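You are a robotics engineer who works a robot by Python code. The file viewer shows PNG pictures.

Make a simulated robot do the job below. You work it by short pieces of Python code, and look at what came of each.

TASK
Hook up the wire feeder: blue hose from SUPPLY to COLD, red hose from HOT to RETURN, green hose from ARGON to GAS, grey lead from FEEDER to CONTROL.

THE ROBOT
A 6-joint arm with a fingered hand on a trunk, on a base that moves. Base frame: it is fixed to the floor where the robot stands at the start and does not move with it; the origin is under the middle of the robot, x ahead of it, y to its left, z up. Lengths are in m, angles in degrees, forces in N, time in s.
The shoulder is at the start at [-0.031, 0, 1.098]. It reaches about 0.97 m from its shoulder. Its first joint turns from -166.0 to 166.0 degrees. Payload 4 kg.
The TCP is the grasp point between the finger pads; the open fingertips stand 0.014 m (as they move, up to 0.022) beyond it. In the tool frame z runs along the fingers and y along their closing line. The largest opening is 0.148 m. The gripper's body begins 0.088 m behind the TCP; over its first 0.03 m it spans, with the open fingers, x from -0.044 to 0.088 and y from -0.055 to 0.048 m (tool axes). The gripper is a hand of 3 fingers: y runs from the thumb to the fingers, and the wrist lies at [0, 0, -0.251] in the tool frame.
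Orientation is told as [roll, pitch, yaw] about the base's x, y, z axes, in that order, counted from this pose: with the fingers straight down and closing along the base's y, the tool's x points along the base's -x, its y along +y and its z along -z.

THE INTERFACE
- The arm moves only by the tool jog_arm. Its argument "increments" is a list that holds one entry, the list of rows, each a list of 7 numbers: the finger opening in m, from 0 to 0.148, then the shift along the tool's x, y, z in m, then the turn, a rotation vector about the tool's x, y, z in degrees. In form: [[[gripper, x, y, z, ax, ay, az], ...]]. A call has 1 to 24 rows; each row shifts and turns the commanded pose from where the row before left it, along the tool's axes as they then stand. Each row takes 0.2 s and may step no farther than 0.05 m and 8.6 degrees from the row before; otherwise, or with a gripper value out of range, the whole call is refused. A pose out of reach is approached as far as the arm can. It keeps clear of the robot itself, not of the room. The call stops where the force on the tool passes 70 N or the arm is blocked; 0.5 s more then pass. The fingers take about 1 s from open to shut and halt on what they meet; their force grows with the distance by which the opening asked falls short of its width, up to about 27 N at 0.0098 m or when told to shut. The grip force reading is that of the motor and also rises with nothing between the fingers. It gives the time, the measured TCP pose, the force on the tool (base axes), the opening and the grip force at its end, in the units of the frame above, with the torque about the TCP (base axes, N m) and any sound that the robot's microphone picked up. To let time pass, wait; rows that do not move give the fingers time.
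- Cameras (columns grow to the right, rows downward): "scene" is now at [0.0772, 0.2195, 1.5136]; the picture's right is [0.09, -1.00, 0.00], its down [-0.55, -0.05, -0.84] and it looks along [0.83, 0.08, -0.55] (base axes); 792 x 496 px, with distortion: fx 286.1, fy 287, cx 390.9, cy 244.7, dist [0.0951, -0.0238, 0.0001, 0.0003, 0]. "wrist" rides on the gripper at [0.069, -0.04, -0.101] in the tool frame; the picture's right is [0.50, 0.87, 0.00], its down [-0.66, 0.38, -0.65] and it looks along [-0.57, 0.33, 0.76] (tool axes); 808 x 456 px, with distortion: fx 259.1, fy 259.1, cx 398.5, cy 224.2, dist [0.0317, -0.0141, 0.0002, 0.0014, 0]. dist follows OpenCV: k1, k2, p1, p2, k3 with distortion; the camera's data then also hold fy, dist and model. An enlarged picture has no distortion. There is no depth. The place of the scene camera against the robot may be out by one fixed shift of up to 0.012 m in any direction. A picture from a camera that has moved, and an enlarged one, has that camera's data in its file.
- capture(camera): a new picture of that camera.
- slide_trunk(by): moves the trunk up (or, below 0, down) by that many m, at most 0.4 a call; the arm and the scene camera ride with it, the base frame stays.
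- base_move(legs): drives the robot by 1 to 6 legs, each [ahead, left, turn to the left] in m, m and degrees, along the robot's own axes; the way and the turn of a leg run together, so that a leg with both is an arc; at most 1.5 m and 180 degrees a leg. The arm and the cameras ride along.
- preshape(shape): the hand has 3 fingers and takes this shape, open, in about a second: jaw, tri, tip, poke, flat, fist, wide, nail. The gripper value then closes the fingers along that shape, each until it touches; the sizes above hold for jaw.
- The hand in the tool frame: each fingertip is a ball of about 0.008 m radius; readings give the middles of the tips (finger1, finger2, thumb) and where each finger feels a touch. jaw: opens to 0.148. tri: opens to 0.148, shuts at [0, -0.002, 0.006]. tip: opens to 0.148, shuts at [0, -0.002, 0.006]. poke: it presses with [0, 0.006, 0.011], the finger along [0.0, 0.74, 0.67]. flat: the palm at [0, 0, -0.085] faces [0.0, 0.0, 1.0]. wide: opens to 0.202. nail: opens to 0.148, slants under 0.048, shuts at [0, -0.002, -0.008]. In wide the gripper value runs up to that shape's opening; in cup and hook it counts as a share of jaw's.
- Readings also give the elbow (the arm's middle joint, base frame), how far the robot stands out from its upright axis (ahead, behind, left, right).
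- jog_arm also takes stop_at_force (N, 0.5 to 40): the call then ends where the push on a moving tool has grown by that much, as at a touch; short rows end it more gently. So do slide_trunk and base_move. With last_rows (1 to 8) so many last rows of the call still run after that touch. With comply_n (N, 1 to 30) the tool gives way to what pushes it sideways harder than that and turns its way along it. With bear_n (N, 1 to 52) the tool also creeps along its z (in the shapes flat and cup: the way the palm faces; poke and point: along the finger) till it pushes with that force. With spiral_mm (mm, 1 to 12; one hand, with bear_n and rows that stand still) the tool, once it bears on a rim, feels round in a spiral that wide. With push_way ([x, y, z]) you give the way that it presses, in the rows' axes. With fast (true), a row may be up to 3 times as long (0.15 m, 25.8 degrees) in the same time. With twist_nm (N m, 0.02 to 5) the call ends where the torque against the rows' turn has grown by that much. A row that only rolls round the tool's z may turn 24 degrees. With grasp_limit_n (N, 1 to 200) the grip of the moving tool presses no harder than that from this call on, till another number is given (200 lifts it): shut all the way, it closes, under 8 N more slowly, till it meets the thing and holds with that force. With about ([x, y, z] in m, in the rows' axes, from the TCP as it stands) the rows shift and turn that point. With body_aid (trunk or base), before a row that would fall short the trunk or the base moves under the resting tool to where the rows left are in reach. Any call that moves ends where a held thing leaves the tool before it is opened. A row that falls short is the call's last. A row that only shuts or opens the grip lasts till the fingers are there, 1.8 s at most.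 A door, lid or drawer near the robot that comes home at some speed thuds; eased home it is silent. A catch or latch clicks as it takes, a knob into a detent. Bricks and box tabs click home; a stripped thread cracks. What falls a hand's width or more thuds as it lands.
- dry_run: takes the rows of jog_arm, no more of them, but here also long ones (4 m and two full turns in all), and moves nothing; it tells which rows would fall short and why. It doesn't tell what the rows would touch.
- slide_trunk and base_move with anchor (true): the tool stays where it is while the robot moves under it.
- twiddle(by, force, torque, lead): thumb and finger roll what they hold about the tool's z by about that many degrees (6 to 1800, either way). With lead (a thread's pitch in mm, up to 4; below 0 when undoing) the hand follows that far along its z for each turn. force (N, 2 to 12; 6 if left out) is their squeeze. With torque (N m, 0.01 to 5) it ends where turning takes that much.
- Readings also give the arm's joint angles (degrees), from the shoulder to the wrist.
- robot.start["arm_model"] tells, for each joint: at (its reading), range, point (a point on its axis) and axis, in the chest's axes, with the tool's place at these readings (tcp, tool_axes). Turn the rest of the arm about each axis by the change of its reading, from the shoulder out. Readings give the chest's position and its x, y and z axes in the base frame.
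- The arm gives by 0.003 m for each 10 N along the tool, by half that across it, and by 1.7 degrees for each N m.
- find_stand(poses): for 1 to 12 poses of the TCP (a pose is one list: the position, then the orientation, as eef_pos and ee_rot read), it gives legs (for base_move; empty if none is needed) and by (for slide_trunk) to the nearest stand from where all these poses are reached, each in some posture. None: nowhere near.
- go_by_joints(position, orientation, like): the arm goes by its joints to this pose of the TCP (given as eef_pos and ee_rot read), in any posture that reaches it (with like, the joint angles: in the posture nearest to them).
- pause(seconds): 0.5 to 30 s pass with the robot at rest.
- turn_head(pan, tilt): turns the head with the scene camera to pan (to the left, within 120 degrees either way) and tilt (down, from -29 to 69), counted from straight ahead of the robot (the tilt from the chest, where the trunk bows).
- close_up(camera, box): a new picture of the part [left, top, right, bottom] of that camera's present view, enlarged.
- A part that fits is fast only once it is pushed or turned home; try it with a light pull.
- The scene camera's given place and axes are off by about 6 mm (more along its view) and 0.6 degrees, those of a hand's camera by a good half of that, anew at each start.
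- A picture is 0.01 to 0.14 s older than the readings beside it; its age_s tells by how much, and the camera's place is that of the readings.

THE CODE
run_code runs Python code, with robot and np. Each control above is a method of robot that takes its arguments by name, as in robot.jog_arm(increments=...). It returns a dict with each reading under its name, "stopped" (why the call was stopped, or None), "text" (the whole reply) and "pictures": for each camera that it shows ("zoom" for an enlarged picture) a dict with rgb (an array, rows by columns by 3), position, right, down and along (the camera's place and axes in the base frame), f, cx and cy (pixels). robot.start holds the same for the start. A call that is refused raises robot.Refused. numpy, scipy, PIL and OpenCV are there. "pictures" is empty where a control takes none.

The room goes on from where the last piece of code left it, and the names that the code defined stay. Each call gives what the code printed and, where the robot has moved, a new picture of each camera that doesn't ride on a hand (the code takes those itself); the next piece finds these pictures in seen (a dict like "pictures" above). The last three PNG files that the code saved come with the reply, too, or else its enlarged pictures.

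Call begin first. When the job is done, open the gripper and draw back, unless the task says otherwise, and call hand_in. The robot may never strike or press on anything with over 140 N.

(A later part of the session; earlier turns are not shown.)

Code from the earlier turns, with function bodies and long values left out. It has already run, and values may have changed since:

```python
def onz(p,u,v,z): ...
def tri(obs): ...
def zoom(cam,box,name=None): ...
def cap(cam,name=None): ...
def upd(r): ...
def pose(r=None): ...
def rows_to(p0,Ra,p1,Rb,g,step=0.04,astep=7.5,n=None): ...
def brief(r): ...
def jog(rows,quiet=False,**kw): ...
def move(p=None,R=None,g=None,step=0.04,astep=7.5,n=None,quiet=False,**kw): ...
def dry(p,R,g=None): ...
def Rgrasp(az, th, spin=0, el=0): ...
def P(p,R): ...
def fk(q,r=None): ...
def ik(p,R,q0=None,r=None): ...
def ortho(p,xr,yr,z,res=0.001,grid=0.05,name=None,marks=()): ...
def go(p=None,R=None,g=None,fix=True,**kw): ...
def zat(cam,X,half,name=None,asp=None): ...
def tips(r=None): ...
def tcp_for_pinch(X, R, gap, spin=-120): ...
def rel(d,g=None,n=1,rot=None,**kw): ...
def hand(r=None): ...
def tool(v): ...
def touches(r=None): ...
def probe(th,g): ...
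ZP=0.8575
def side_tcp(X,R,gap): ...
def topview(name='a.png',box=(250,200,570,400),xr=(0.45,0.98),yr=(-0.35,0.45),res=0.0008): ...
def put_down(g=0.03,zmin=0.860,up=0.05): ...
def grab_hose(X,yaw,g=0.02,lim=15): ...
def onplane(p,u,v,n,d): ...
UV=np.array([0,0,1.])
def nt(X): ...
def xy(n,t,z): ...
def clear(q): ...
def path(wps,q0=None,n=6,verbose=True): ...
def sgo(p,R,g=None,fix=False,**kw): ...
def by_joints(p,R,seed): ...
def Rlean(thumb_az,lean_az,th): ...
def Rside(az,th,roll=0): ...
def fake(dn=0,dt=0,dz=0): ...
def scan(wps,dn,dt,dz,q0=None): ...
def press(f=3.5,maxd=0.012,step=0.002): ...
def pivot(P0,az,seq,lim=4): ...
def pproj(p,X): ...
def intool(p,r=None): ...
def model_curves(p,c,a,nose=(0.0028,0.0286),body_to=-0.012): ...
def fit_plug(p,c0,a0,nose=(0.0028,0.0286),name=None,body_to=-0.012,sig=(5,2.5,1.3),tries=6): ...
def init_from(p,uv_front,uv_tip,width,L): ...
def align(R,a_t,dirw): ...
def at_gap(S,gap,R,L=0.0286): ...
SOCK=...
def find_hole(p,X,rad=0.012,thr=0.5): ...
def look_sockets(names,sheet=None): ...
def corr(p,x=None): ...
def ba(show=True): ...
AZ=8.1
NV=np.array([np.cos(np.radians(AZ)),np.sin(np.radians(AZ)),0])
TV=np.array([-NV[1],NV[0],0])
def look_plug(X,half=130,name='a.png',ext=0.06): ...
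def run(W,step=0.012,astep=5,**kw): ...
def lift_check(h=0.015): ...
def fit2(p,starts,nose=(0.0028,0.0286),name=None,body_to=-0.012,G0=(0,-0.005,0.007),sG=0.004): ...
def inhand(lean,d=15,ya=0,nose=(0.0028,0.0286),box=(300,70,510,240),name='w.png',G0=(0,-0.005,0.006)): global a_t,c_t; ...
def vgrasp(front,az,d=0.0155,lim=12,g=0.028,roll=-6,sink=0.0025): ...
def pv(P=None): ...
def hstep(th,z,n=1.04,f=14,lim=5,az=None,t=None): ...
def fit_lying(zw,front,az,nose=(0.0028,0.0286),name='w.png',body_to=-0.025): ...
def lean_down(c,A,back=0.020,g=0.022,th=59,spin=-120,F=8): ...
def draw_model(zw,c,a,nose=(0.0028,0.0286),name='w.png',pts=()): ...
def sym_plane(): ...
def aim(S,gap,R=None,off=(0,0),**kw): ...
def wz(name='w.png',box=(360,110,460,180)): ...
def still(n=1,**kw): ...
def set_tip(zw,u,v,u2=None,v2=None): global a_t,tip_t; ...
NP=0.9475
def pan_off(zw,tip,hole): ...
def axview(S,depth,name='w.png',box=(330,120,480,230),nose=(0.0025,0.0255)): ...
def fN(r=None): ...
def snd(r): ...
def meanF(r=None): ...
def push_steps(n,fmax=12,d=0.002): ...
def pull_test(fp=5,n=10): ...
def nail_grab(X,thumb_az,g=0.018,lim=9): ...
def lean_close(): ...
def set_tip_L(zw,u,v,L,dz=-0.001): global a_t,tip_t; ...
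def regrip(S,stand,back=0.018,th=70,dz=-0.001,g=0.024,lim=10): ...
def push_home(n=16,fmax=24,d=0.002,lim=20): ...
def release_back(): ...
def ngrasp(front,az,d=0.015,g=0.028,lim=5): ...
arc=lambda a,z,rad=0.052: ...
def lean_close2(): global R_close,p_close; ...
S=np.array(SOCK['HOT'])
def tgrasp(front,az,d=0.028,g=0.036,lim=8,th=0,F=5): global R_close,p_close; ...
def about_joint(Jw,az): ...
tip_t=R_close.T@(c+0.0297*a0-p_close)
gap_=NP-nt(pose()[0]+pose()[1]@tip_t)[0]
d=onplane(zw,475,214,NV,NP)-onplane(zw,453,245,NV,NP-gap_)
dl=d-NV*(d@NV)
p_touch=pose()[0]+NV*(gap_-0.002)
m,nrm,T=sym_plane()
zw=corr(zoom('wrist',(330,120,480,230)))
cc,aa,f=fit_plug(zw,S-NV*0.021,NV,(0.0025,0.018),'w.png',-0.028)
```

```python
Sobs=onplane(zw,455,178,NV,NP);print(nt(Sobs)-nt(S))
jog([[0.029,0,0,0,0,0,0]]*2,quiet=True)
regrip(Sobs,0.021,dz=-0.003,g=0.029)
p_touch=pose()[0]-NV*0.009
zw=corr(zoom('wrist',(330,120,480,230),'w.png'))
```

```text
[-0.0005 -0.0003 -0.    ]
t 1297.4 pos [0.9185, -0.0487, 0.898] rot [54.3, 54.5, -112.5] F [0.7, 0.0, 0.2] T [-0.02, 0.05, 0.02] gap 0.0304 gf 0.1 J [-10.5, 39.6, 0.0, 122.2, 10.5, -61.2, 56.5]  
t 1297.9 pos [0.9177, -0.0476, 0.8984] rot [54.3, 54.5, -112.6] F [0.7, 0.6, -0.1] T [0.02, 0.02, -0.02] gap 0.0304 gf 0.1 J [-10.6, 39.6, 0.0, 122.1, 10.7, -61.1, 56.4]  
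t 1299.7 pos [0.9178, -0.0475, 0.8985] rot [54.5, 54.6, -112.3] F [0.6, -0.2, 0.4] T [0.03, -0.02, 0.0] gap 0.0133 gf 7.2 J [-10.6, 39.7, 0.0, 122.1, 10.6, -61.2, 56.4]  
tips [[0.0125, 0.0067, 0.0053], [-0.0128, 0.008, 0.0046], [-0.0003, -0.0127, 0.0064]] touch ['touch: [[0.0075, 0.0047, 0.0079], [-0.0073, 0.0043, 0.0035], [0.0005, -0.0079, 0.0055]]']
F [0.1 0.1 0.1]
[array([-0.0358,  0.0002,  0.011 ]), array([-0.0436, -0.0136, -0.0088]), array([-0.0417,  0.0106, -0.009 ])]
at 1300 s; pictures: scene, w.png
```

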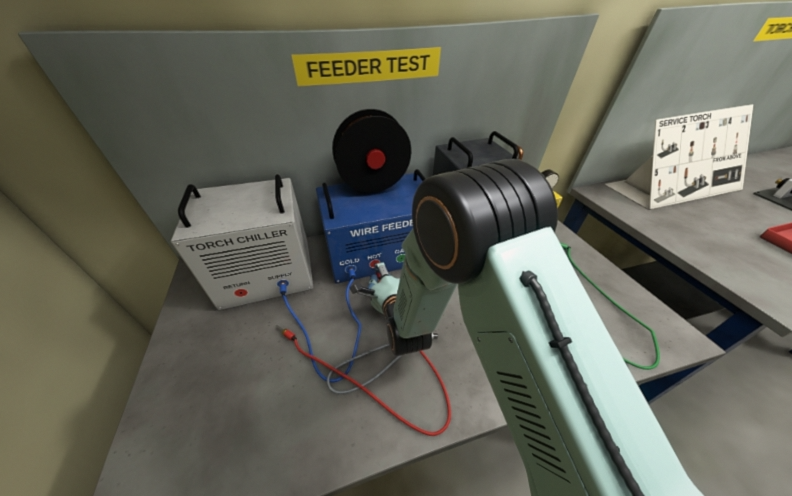

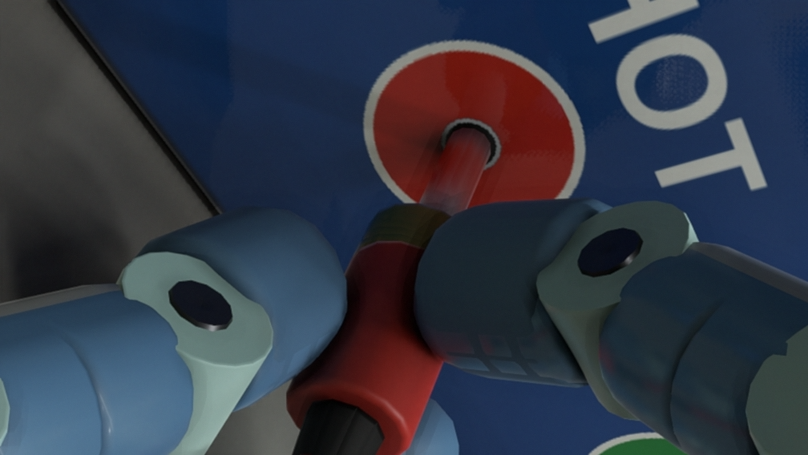

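```python
jog([[0.0]+tool(UV*0.002+TV*0.0007)+[0,0,0]],quiet=True)
print(push_home(n=18));hand()
zw=corr(zoom('wrist',(330,120,480,230),'w.png'))
```

```text
depth [0.0097 0.0014 0.0007] F [-0.4 -0.1  1.8] gap 0.014  
depth [0.0115 0.001  0.0027] F [-2.3  0.6  1.4] gap 0.0142  
depth [0.0124 0.0007 0.0042] F [-3.8  1.1  1.7] gap 0.0141  
depth [0.0149 0.0017 0.0032] F [-5.4  1.2  0.5] gap 0.0141  
depth [0.0183 0.0023 0.0037] F [-4.6  0.3 -0. ] gap 0.014  
depth [0.0184 0.0009 0.0017] F [-6.5  0.4  2.3] gap 0.0141  
depth [0.0187 0.0008 0.002 ] F [-7.3  0.2  1.1] gap 0.0141  
depth [0.02   0.0032 0.0053] F [-9.7  0.1  0.8] gap 0.0143  
depth [0.0208 0.0038 0.0034] F [-12.7   0.4   0.7] gap 0.0143  
depth [0.0224 0.0021 0.0039] F [-14.8   2.7   0.5] gap 0.0147  
depth [0.027  0.0014 0.0038] F [-12.3   1.7  -0.5] gap 0.0147  
depth [0.0291 0.0027 0.0046] F [-10.4  -0.9   0.1] gap 0.0144  
depth [0.0308 0.004  0.0036] F [-10.8  -0.6   0.4] gap 0.0144  ['heard: snap']
depth [0.0329 0.003  0.0036] F [-13.4   0.6  -0.5] gap 0.0149  
depth [0.0331 0.0029 0.0035] F [-16.4   0.4   1.8] gap 0.0149  
True
tips [[0.0098, 0.0081, 0.004], [-0.012, 0.0076, 0.0046], [0.0, -0.0115, 0.0054]] touch ['touch: [[0.007, 0.007, 0.0081], [-0.0072, 0.0068, 0.0045], [0.0, -0.0072, 0.0042]]']
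at 1321 s; pictures: scene, w.png
```

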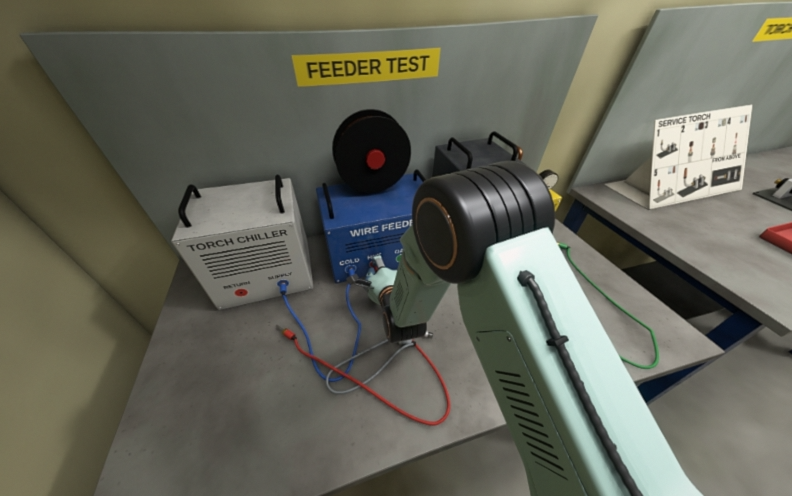

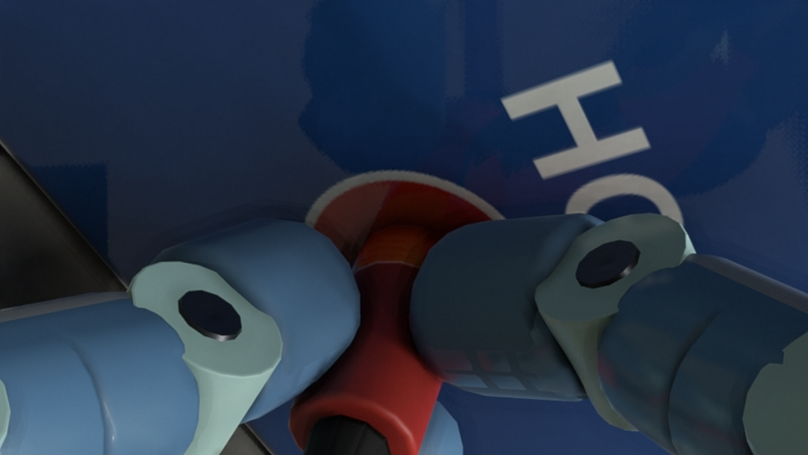

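```python
r=pull_test(3.5)
release_back()
r=rel(-NV*0.03+UV*0.03-TV*0.04,0.1,n=4);snd(r)
zw=corr(zat('wrist',S,90,'w1.png'))
sgo(xy(0.72,-0.42,1.03),Rgrasp(20,55,-120),0.04)
s=cap('scene');ortho(s,(0.45,1.05),(-0.45,0.45),ZP,0.0009,0.05,'a.png');
```

```text
depth [0.0329 0.0029 0.0036] F [-14.2   1.7  -0.4] gap 0.0149 None []
depth [0.0329 0.0029 0.0036] F [-11.8   1.5  -0. ] gap 0.0147 None []
depth [0.0326 0.0028 0.0035] F [-7.2  1.5 -0.6] gap 0.0146 None []
depth [0.0325 0.0027 0.0035] F [-4.6  1.6 -0. ] gap 0.0145 None []
depth [0.0306 0.003  0.0049] F [-0.7  0.7 -2.4] gap 0.0141 None []
depth [0.0304 0.0029 0.0048] F [ 2.   1.7 -1.2] gap 0.014 None []
depth [0.0301 0.003  0.0048] F [ 3.8  0.7 -1.5] gap 0.0138 None []
t 1335.5 pos [0.901, -0.0461, 0.9458] rot [54.0, 54.5, -112.4] F [-0.6, 0.3, 0.5] T [0.01, 0.03, 0.0] gap 0.0337 gf 0.1 J [-11.6, 31.4, 0.0, 127.1, 11.7, -57.8, 55.5]  
t 1336.8 pos [0.8767, -0.091, 0.9778] rot [54.0, 54.5, -112.5] F [0.2, -0.3, -0.5] T [0.02, 0.0, 0.0] gap 0.0982 gf 0.0 J [-5.7, 24.2, 0.0, 134.2, 4.9, -57.3, 58.0]  
t 1338.8 pos [0.7743, -0.3118, 1.0293] rot [35.6, 45.4, -114.7] F [-0.2, -0.2, 0.0] T [-0.01, -0.02, -0.01] gap 0.0397 gf 0.0 J [41.6, 6.9, 0.0, 136.1, -77.8, -47.9, 98.7]
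at 1339 s; pictures: scene, w1.png, a.png
```

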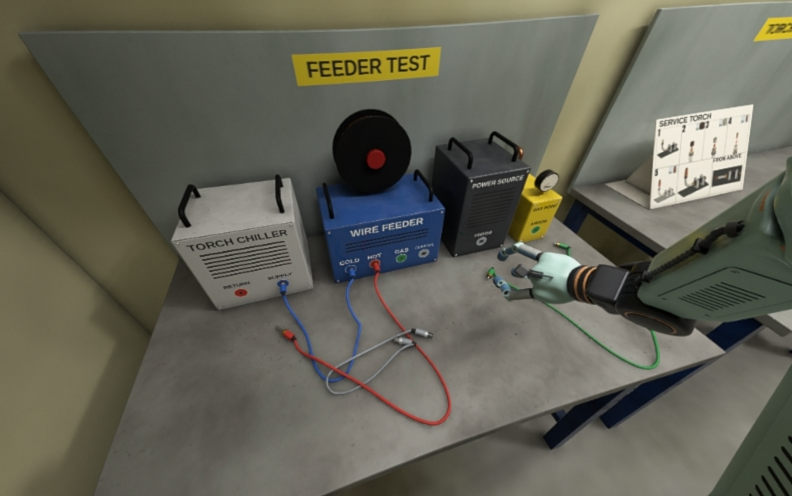

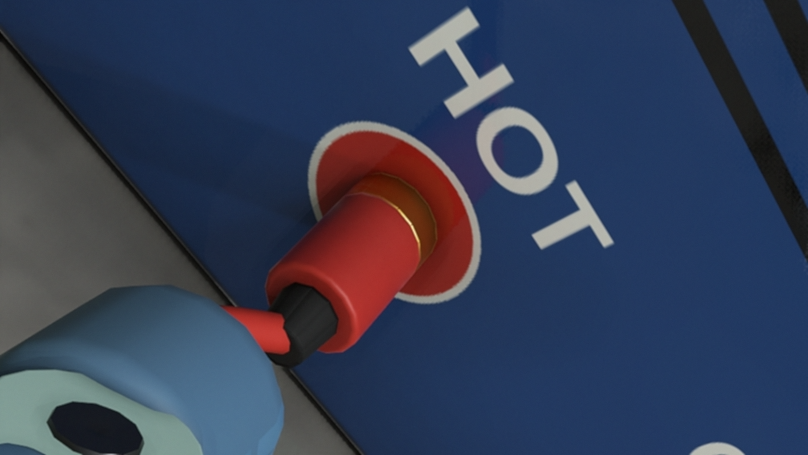

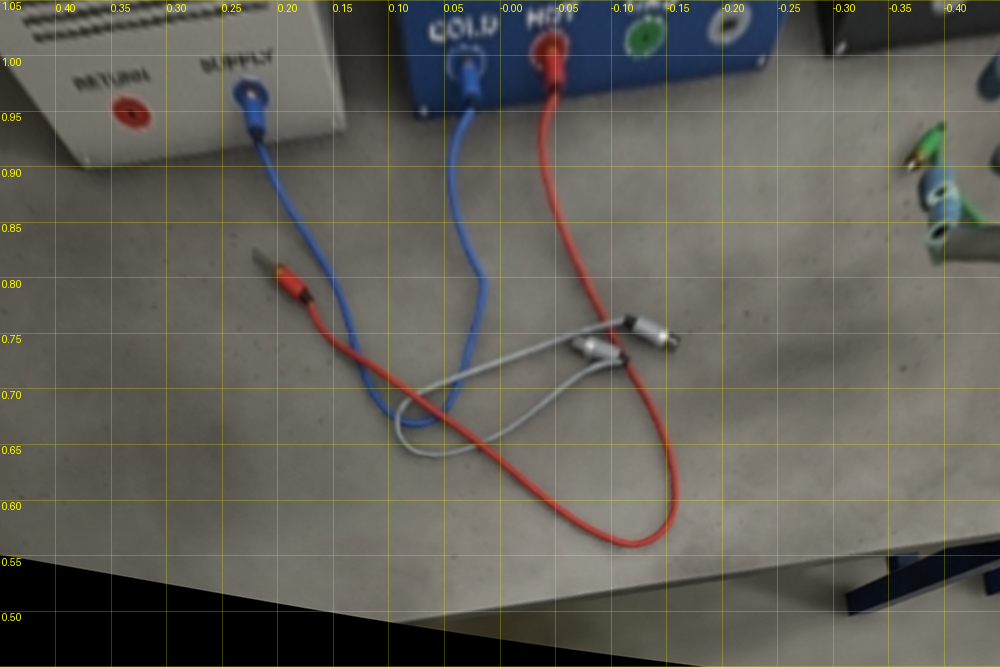

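```python
S=np.array(SOCK['RETURN'])
R=Rgrasp(45,56,-120);T=tcp_for_pinch([0.796,0.191,0.8585],R,0.022)
R2=Rgrasp(22,56,-120);T2=tcp_for_pinch([0.785,0.152,0.8585],R2,0.022)
Ri=Rgrasp(AZ,58,-120);Ti=tcp_for_pinch(S-NV*0.05,Ri,0.014)
R3=Rgrasp(AZ,70,-120);T3=S-NV*0.02
W=[(T+[-0.03,-0.02,0.12],R),(T,R),(T2,R2),(Ti,Ri),(T3,R3)]
for d in [(0,0,0),(0,0.1,0),(0,0.2,0)]: scan(W,*d,q0=[0,20,0,130,0,-52,60])
```

```text
(0, 0, 0) [[127, -11, -28, 61], [119, -10, -40, 58], [123, 28, -47, 48], [83, 77, -42, 9], [80, 61, -51, 22]] err 0.000 minJ6 32
(0, 0.1, 0) [[134, -34, -34, 74], [125, -26, -45, 63], [132, 10, -51, 55], [100, 60, -40, 24], [96, 47, -53, 35]] err 0.000 minJ6 37
(0, 0.2, 0) [[135, -57, -40, 84], [128, -42, -49, 67], [137, -8, -54, 59], [111, 42, -40, 37], [108, 33, -55, 45]] err 0.000 minJ6 40
at 1339 s; pictures: none, as the robot has not moved
```

```python
run([(xy(0.76,-0.15,1.03),Rgrasp(30,58,-120)),W[0]],step=0.03,astep=7)
sgo(T+[-0.002,-0.002,0.036],R,0.06,fix=True);still()
zw=look_plug([0.80,0.19],half=150,ext=0.08)
c,A=fit_lying(zw,(0.806,0.200),45)
```

```text
t 1343.2 pos [0.7705, 0.1692, 0.9909] rot [36.4, 46.1, -89.7] F [0.1, -0.1, 0.3] T [-0.01, 0.0, -0.01] gap 0.0398 gf 0.0 J [-29.0, 17.7, 0.0, 126.7, -11.4, -27.9, 61.6]  
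t 1344.6 pos [0.796, 0.1894, 0.9049] rot [36.9, 45.5, -88.6] F [-0.7, 0.3, -0.1] T [-0.02, 0.03, -0.03] gap 0.059 gf 0.0 J [-28.4, 32.4, 0.0, 120.4, -10.2, -36.1, 58.5]  
t 1344.9 pos [0.7958, 0.1894, 0.905] rot [36.9, 45.5, -88.6] F [-0.1, 0.8, 0.0] T [0.01, 0.01, 0.01] gap 0.059 gf 0.1 J [-28.4, 32.3, 0.0, 120.4, -10.2, -36.0, 58.5]  
front [0.8072 0.2007 0.8575] az 56.2 fit -0.80
at 1345 s; pictures: scene, a.png, w.png
```

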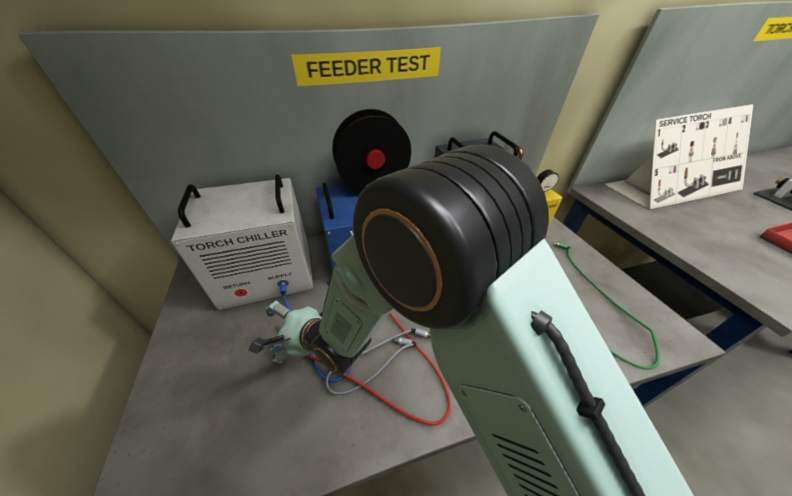

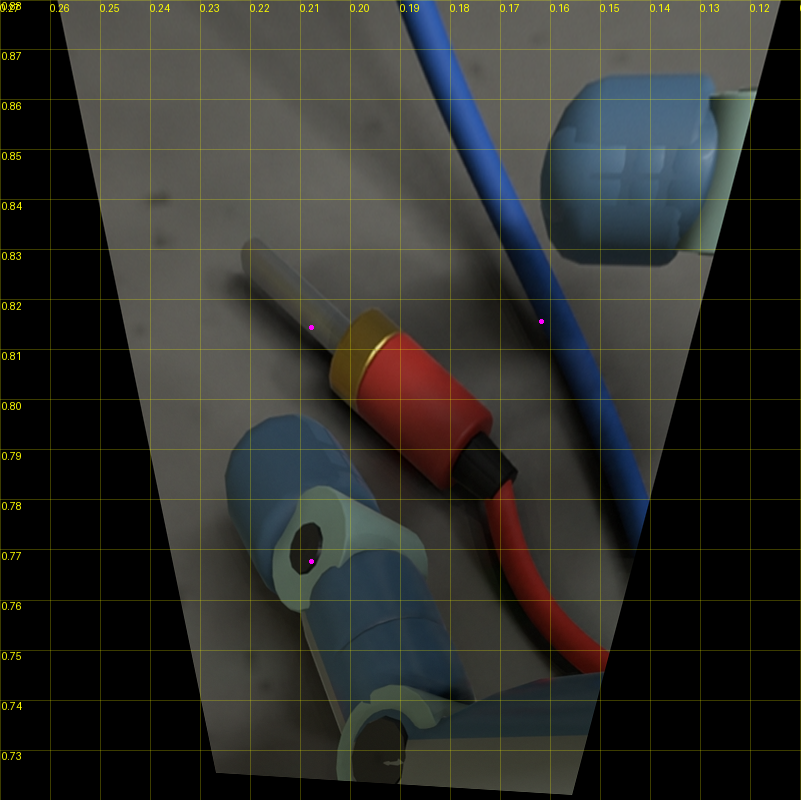

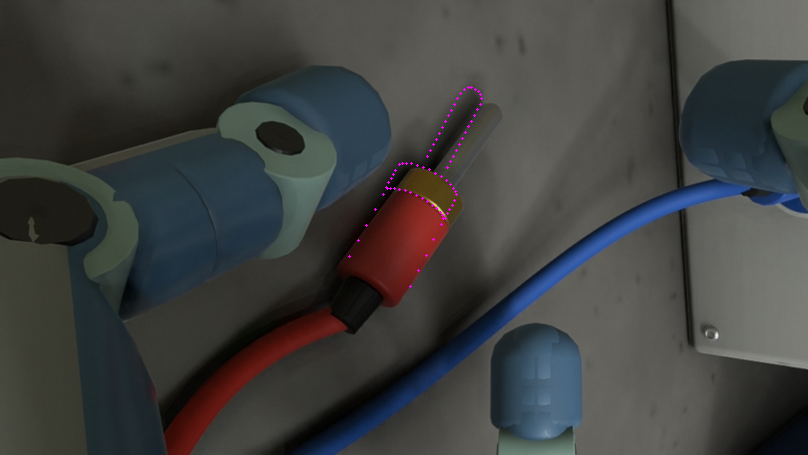

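```python
c=np.array([0.809,0.1975,ZP]);A=46.8
lean_down(c,A,back=0.017,th=52,F=3)
r=jog([[0.011]+tool([0,0,-0.0004])+[0,0,0]]*3+[[0.011,0,0,0,0,0,0]]*3,grasp_limit_n=8);hand();print(tips())
zw=zoom('wrist',(300,70,510,240),'w.png')
```

```text
t 1345.6 pos [0.7977, 0.1862, 0.8901] rot [32.9, 43.4, -90.0] F [-0.5, 0.9, -0.3] T [0.02, 0.02, -0.03] gap 0.0323 gf 0.1 J [-27.1, 33.4, 0.0, 118.3, -15.4, -31.7, 61.9]  
t 1348.0 pos [0.7966, 0.1845, 0.8694] rot [32.7, 42.9, -90.1] F [1.5, 1.0, 2.6] T [-0.1, -0.06, 0.02] gap 0.0223 gf 0.1 J [-27.1, 36.0, 0.0, 117.7, -14.3, -33.1, 60.5] STOP: stopped in row 9: the force on the tool changed by as much as was asked; the commanded pose now lies on the row's line, as far along as the tool got
t 1348.7 pos [0.7969, 0.1848, 0.8698] rot [32.8, 42.9, -90.0] F [-0.2, 0.4, 3.9] T [-0.1, -0.09, 0.02] gap 0.0223 gf 0.0 J [-27.1, 36.0, 0.0, 117.7, -14.2, -33.0, 60.4]  
tips [[0.0161, 0.009, 0.0064], [-0.016, 0.0105, 0.0058], [0.0004, -0.0188, 0.0067]] touch []
[[0.8079 0.1969 0.8804]
 [0.8089 0.1725 0.8595]
 [0.7847 0.1959 0.8585]]
t 1350.5 pos [0.7957, 0.1844, 0.8689] rot [32.6, 43.0, -90.2] F [-0.2, -0.6, 2.6] T [0.05, -0.06, 0.02] gap 0.0139 gf 8.4 J [-27.0, 36.3, 0.0, 117.7, -14.4, -33.4, 60.6]  
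tips [[0.0056, 0.0034, 0.0022], [-0.0083, 0.0096, 0.0051], [0.0004, -0.0148, 0.0054]] touch ['touch: [[0.0037, 0.0016, 0.0097], [-0.0078, 0.0043, 0.0062], [-0.0028, -0.0095, 0.0063]]']
[[0.7998 0.1885 0.8727]
 [0.8065 0.1777 0.8639]
 [0.7862 0.1933 0.86  ]]
at 1351 s; pictures: scene, w.png
```

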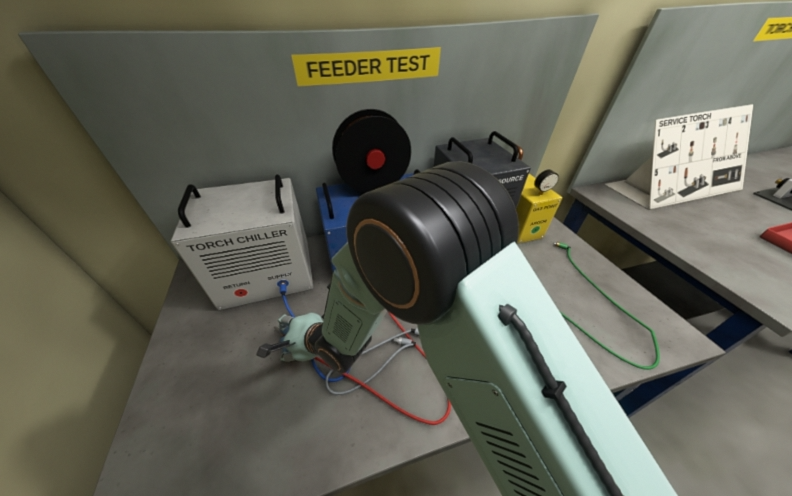

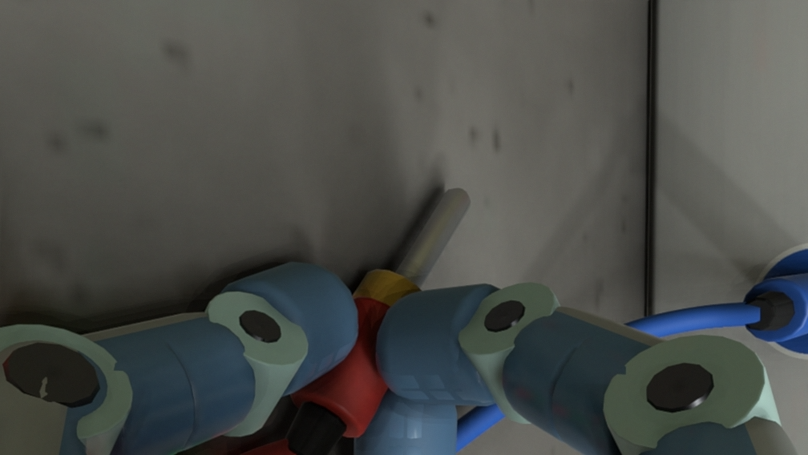

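```python
p,R=pose();z=p[2]
r=move(p+[0.015,0.035,0],R,0.011,step=0.006,stop_at_force=8);hand()
zw=zoom('wrist',(300,70,510,240),'w1.png')
if r['finger_gap']>0.011:
    W=[(xy(0.85,0.15,z),Rgrasp(38,52,-120)),(xy(0.865,0.215,z),Rgrasp(30,52,-120))]
    print(path(W))
    for p1,R1 in W:
        r=move(p1,R1,0.011,step=0.008,astep=4)
        if r['stopped']: break
    hand()
zw=zoom('wrist',(300,70,510,240),'w.png')
```

```text
t 1352.4 pos [0.8092, 0.2213, 0.869] rot [32.6, 43.1, -90.1] F [0.2, -1.0, 2.2] T [-0.02, -0.04, -0.02] gap 0.0131 gf 5.2 J [-29.8, 38.6, 0.0, 111.5, -11.3, -29.3, 59.9]  
tips [[0.006, 0.004, 0.0018], [-0.0063, 0.0106, 0.0053], [0.0004, -0.0148, 0.0054]] touch ['touch: [[0.0028, 0.0021, 0.0096], [-0.0067, 0.0044, 0.0061], [-0.0026, -0.0103, 0.0055]]']
[0.82  0.268 0.869] [-37.  42. 103.  17. -26.  44.] err 0.000 min|J6| 26 clear 0.042 
[0.826 0.335 0.869] [-44.  49.  89.  52. -25.  18.] err 0.000 min|J6| 25 clear 0.042 
True
t 1354.1 pos [0.8234, 0.267, 0.8688] rot [32.6, 42.6, -98.8] F [-0.8, -2.6, 4.5] T [0.0, -0.04, -0.01] gap 0.0137 gf 7.7 J [-36.5, 42.2, 0.0, 103.0, 16.9, -25.3, 43.2]  
t 1356.4 pos [0.8252, 0.3352, 0.8703] rot [32.6, 42.9, -106.8] F [0.1, -1.7, 3.5] T [0.02, -0.07, 0.01] gap 0.0117 gf 3.9 J [-44.2, 48.5, 0.0, 89.6, 52.3, -25.3, 18.3]  
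tips [[0.0072, 0.004, 0.0033], [-0.007, 0.01, 0.0048], [0.0007, -0.0135, 0.0061]] touch ['touch: [[0.0024, 0.0033, 0.0086], [-0.0071, 0.0051, 0.0057], [-0.0031, -0.0093, 0.0077]]']
at 1356 s; pictures: scene, w1.png, w.png
```

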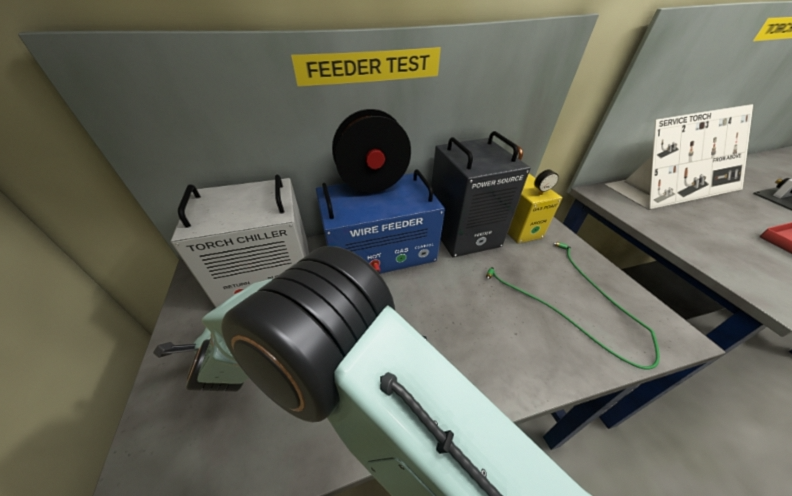

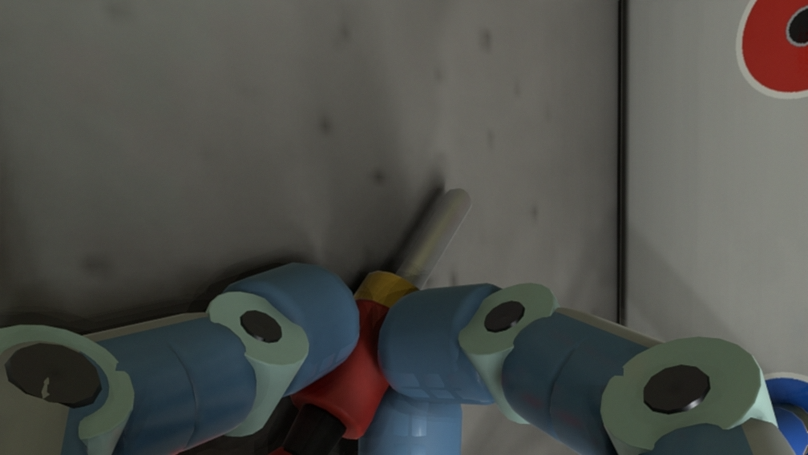

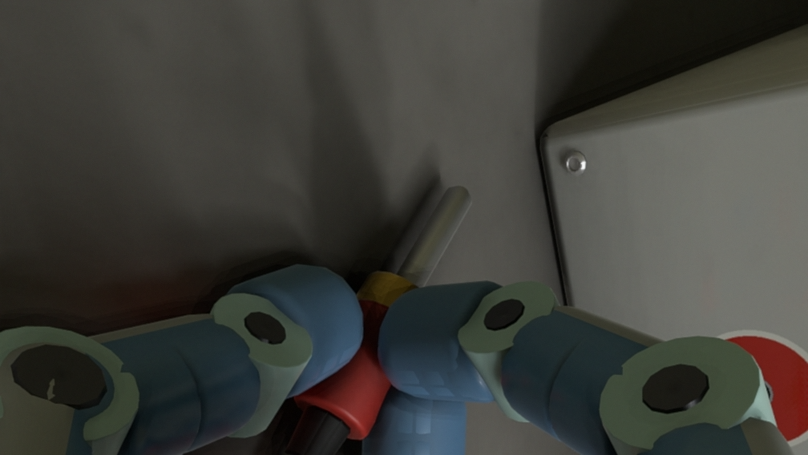

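```python
r=move(xy(0.845,0.17,z),Rgrasp(28,52,-120),0.011,step=0.008,astep=4);hand()
jog([[0.028,0,0,0,0,0,0]]*3,quiet=True)
rel([0,0,0.035],0.028,n=4,quiet=True)
go(pose()[0]+[-0.005,-0.005,0.002],Rgrasp(28,56,-120),0.06);still()
zw=look_plug(pose()[0][:2],half=150,ext=0.08)
```

```text
t 1358.3 pos [0.8127, 0.2861, 0.8685] rot [32.3, 43.4, -108.7] F [-0.2, 1.4, 4.2] T [0.01, 0.01, -0.01] gap 0.0116 gf 2.5 J [-42.4, 44.2, 0.0, 100.0, 42.6, -29.4, 29.7]  
tips [[0.0068, 0.0044, 0.0043], [-0.0063, 0.0096, 0.0046], [0.0006, -0.0148, 0.0065]] touch ['touch: [[0.0017, 0.0029, 0.0075], [-0.0057, 0.005, 0.0059], [-0.0034, -0.0095, 0.0081]]']
t 1362.5 pos [0.8062, 0.2816, 0.9025] rot [37.0, 46.0, -105.7] F [-0.2, 0.1, 0.8] T [-0.01, -0.02, 0.02] gap 0.0582 gf 0.1 J [-43.5, 40.5, 0.0, 104.1, 40.9, -34.3, 31.5]  
t 1362.7 pos [0.8061, 0.2816, 0.9025] rot [37.2, 46.1, -105.8] F [-1.2, -0.8, -0.2] T [-0.04, 0.01, 0.01] gap 0.0587 gf 0.1 J [-43.5, 40.5, 0.0, 104.1, 40.9, -34.4, 31.5]
at 1363 s; pictures: scene, w.png, a.png
```

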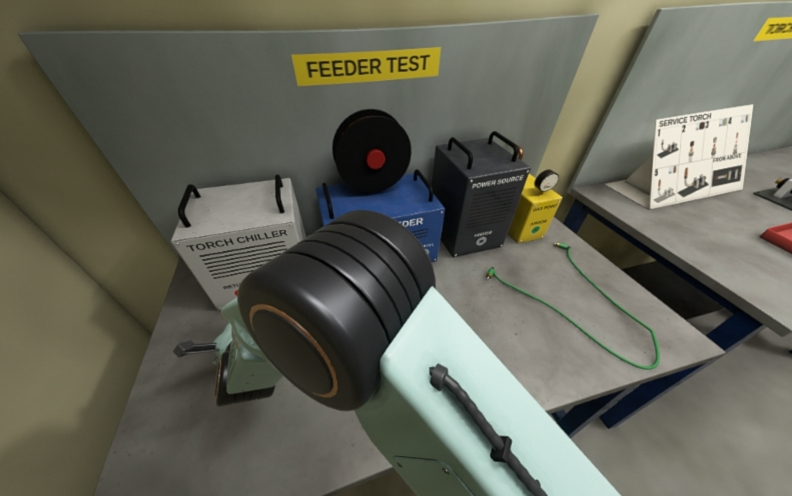

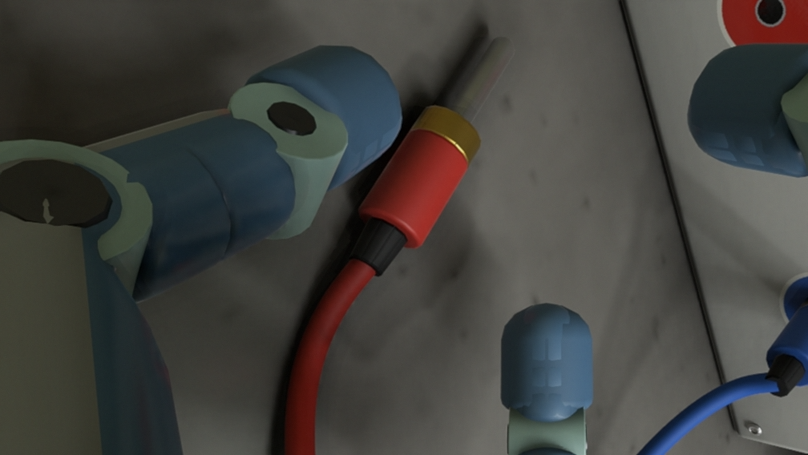

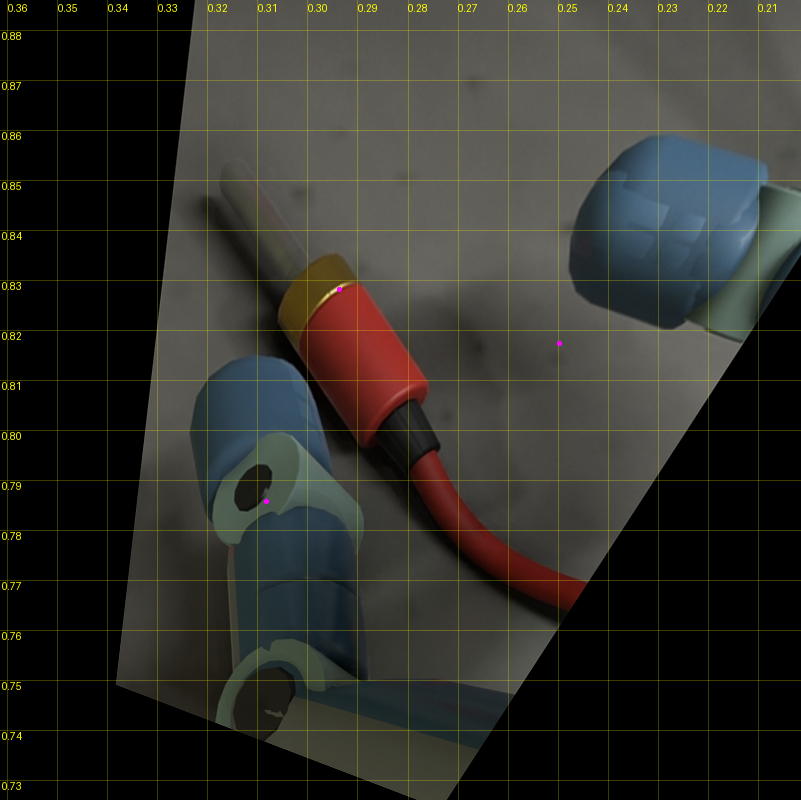

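```python
c=np.array([0.8275,0.2987,ZP]);A=34
a0=np.array([np.cos(np.radians(A)),np.sin(np.radians(A)),0])
lean_down(c,A,back=0.019,th=56.5,F=8)
r=jog([[0.011]+tool([0,0,-0.0006])+[0,0,0]]*3+[[0.011,0,0,0,0,0,0]]*3,grasp_limit_n=8);hand();print(tips())
zw=zoom('wrist',(300,70,510,240),'w.png')
```

```text
t 1364.2 pos [0.8113, 0.2854, 0.887] rot [37.2, 45.9, -99.8] F [0.4, 0.2, -0.8] T [0.01, -0.01, 0.02] gap 0.0232 gf 0.0 J [-40.9, 42.1, 0.0, 103.8, 27.8, -32.5, 38.4]  
t 1366.5 pos [0.812, 0.2895, 0.8695] rot [37.2, 46.5, -99.8] F [-0.1, 0.4, 2.6] T [0.05, -0.01, -0.03] gap 0.0229 gf 0.0 J [-40.8, 44.8, 0.0, 102.6, 25.9, -34.1, 40.6] STOP: stopped in row 8: the force on the tool changed by as much as was asked; the commanded pose now lies on the row's line, as far along as the tool got
t 1372.2 pos [0.812, 0.2905, 0.8674] rot [37.6, 47.0, -99.5] F [0.5, 1.1, 10.3] T [0.08, 0.0, -0.02] gap 0.0223 gf 0.9 J [-40.7, 45.3, 0.0, 102.5, 25.0, -34.8, 41.5]  
tips [[0.0143, 0.0082, 0.0046], [-0.014, 0.0104, 0.0044], [0.0, -0.015, 0.0043]] touch ['touch: [-, [-0.0139, 0.0066, 0.0069], [-0.0044, -0.0152, 0.0116]]']
[[0.8226 0.2976 0.8788]
 [0.8209 0.2772 0.8591]
 [0.8044 0.3011 0.8588]]
t 1373.6 pos [0.8126, 0.2894, 0.8662] rot [37.7, 46.9, -99.5] F [0.1, 2.3, 11.6] T [0.11, -0.02, 0.04] gap 0.0218 gf 8.1 J [-40.7, 45.5, 0.0, 102.5, 25.0, -35.0, 41.6]  
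tips [[0.0082, 0.0037, 0.0006], [-0.0128, 0.0103, 0.0047], [-0.0004, -0.0141, 0.0019]] touch ['touch: [[0.0043, 0.0031, 0.009], [-0.0108, 0.0054, 0.0043], [-0.0032, -0.0134, 0.0088]]']
[[0.8166 0.2931 0.8734]
 [0.8217 0.2771 0.8586]
 [0.8039 0.2981 0.859 ]]
at 1374 s; pictures: scene, w.png
```

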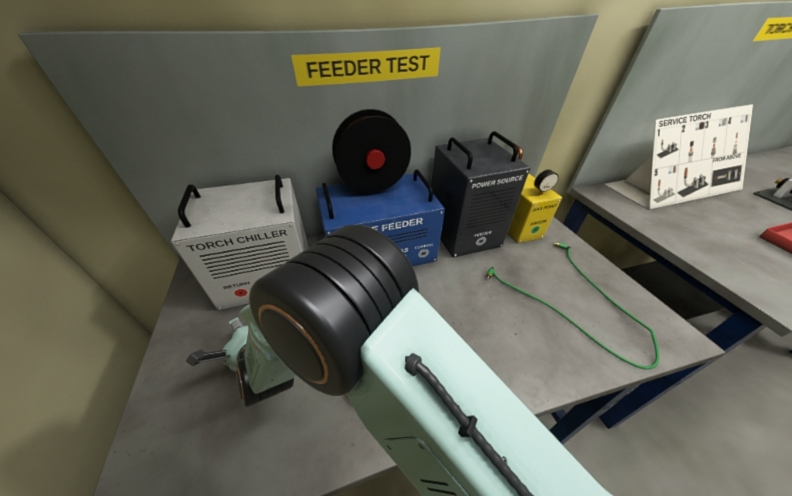

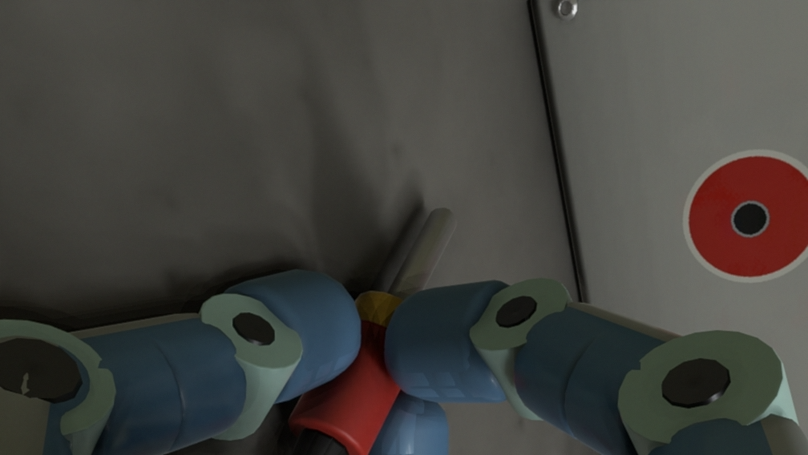

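```python
p_close,R_close=pose();m_close=(tips()[1]+tips()[2])/2;bk=(c-m_close)@a0;print('back',bk)
r=jog([[0.0,0,0,0,0,0,0]]*1,grasp_limit_n=5,quiet=True)
r=jog([[0.0]+tool([0,0,0.003])+[0,0,0]]*5);hand()
zoom('wrist',(300,70,510,240),'w1.png')
if not r['stopped']:
    a_t=R_close.T@a0;tip_t=R_close.T@(c+0.0297*a0-p_close)
    Ri=align(Rgrasp(AZ,57,-120),a_t,NV);Ti=S-NV*0.020-Ri@tip_t
    p,R=pose();Tm=Ti-NV*0.005;Tm[2]=p[2]+0.003
    run([(Tm,Ri)],step=0.012,astep=6);hand()
zw=corr(zoom('wrist',(300,70,510,240),'w.png'))
```

```text
back 0.01838768271934567
t 1375.7 pos [0.8118, 0.2913, 0.8755] rot [37.1, 46.5, -99.9] F [-0.5, 0.3, -0.2] T [-0.02, -0.01, 0.0] gap 0.0209 gf 3.1 J [-40.9, 44.0, 0.0, 102.8, 26.5, -33.5, 40.0]  
tips [[0.0121, 0.007, 0.0048], [-0.0141, 0.0087, 0.0055], [-0.0001, -0.0183, 0.0049]] touch ['touch: [-, [-0.0114, 0.0026, 0.0056], [-0.0032, -0.0118, 0.0051]]']
t 1377.2 pos [0.8404, 0.2969, 0.8789] rot [37.6, 46.8, -125.3] F [-0.3, -0.5, 0.5] T [0.02, 0.0, 0.01] gap 0.0194 gf 3.0 J [-47.6, 51.1, 0.0, 86.3, 74.0, -43.4, 14.4]  
tips [[0.0105, 0.0057, 0.0033], [-0.0141, 0.0087, 0.0055], [0.0, -0.017, 0.0049]] touch ['touch: [-, [-0.0109, 0.0022, 0.0044], [-0.0031, -0.0111, 0.0049]]']
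at 1377 s; pictures: scene, w1.png, w.png
```

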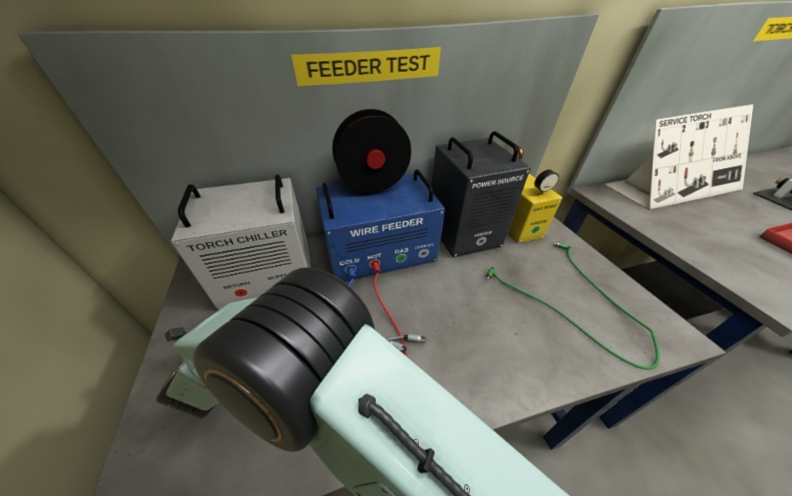

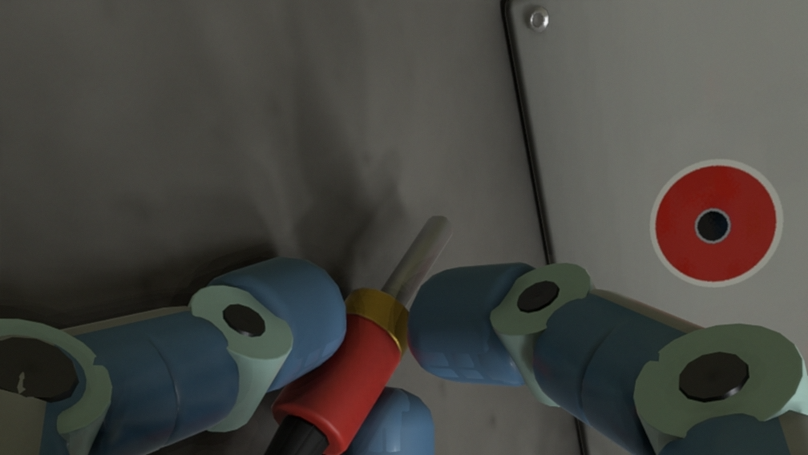

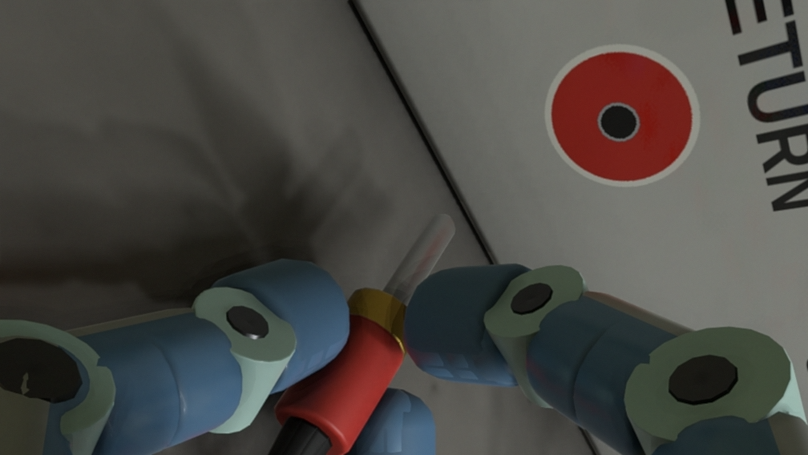

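```python
print('prior tip-S',nt(pose()[0]+pose()[1]@tip_t)-nt(S))
set_tip_L(zw,441,227,0.048,dz=-0.001)
Sobs=onplane(zw,619,122,NV,NP);print(nt(Sobs)-nt(S))
p,R=pose();Ri=align(R,a_t,NV)
Ti=Sobs-NV*0.008-Ri@tip_t
print(path([(Ti,Ri)]))
go(Ti,Ri,step=0.012,astep=3);still();hand()
zw=wz(box=(350,100,480,190))
```

```text
prior tip-S [-0.0268  0.0001 -0.0293]
tip-S [-0.0261 -0.0011 -0.0332] axis [ 0.9985 -0.0372 -0.0405]
[-0.0003 -0.0002  0.001 ]
[0.858 0.298 0.911] [-46.  49.  86.  71. -42.  13.] err 0.000 min|J6| 42 clear 0.049 
True
t 1379.2 pos [0.8597, 0.2988, 0.912] rot [40.1, 48.1, -121.4] F [0.1, -1.2, 0.3] T [0.01, -0.01, 0.01] gap 0.019 gf 2.8 J [-46.4, 48.7, 0.0, 86.0, 71.4, -41.9, 13.0]  
t 1379.5 pos [0.8595, 0.2993, 0.9107] rot [40.1, 48.1, -121.4] F [0.2, -1.1, 0.2] T [-0.04, -0.02, 0.02] gap 0.019 gf 3.2 J [-46.3, 48.7, 0.0, 86.0, 71.4, -41.9, 13.1]  
tips [[0.0105, 0.0057, 0.0025], [-0.0142, 0.0075, 0.0061], [-0.0008, -0.0175, 0.0057]] touch ['touch: [-, [-0.011, 0.003, 0.0058], [-0.0021, -0.0106, 0.0057]]']
[434. 281.] [381. 359.] [454. 252.] tip-S [-0.0064  0.0003  0.0004]
at 1380 s; pictures: scene, w.png
```

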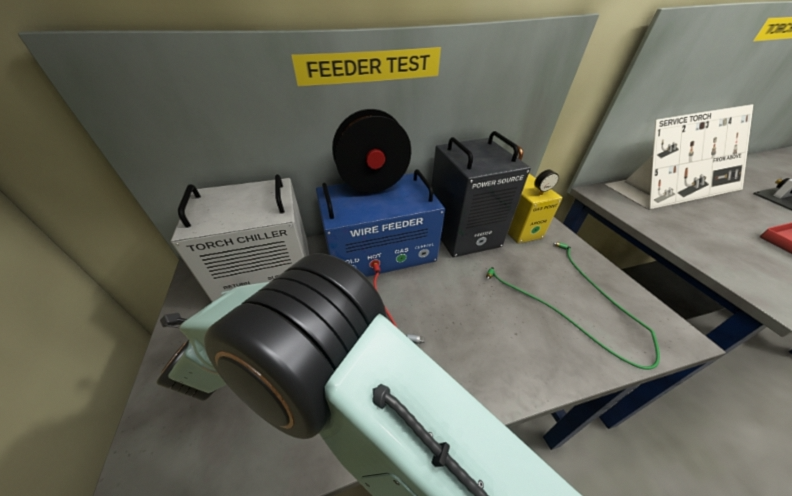

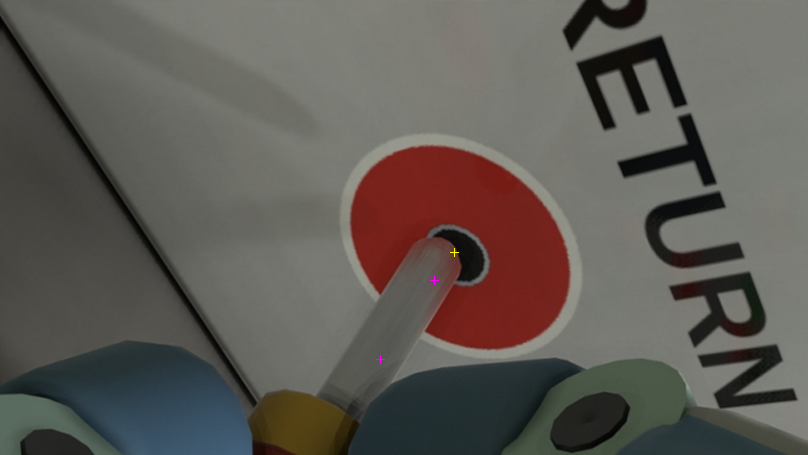

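```python
set_tip_L(zw,436,258,0.048,dz=-0.001)
gap_=NP-nt(pose()[0]+pose()[1]@tip_t)[0];print(gap_)
d=onplane(zw,457,255,NV,NP)-onplane(zw,436,258,NV,NP-gap_);print(nt(d))
dl=d-NV*(d@NV)
r=jog([[0.0]+tool(dl+NV*0.002)+[0,0,0]],quiet=True)
p_touch=pose()[0]+NV*(gap_-0.002)
r=jog([[0.0]+tool(NV*0.0015)+[0,0,0]]*9,stop_at_force=3.0);still()
print('depth',nt(pose()[0]-p_touch));hand()
zw=wz(box=(350,100,480,190))
```

```text
tip-S [-0.0064  0.0032  0.0023] axis [0.9971 0.049  0.0582]
0.0060854078433222325
[ 0.0061 -0.0035 -0.0018]
t 1382.2 pos [0.8741, 0.296, 0.9076] rot [40.1, 48.1, -121.4] F [-0.6, -0.6, 0.3] T [0.02, 0.03, 0.01] gap 0.0191 gf 2.8 J [-45.0, 49.7, 0.0, 84.0, 71.2, -40.7, 12.1]  
t 1382.5 pos [0.8742, 0.296, 0.9079] rot [40.1, 48.1, -121.4] F [-0.6, -0.5, -1.1] T [0.0, 0.04, -0.03] gap 0.0191 gf 3.1 J [-45.0, 49.7, 0.0, 84.0, 71.2, -40.7, 12.1]  
depth [ 0.0076 -0.0023  0.0003]
tips [[0.0105, 0.0057, 0.0025], [-0.0139, 0.0094, 0.0054], [-0.0008, -0.0175, 0.0057]] touch ['touch: [-, [-0.011, 0.003, 0.0049], [-0.003, -0.0105, 0.0058]]']
[438. 254.] [381. 338.] [406. 277.] tip-S [ 0.0077 -0.0021 -0.0005]
at 1383 s; pictures: scene, w.png
```

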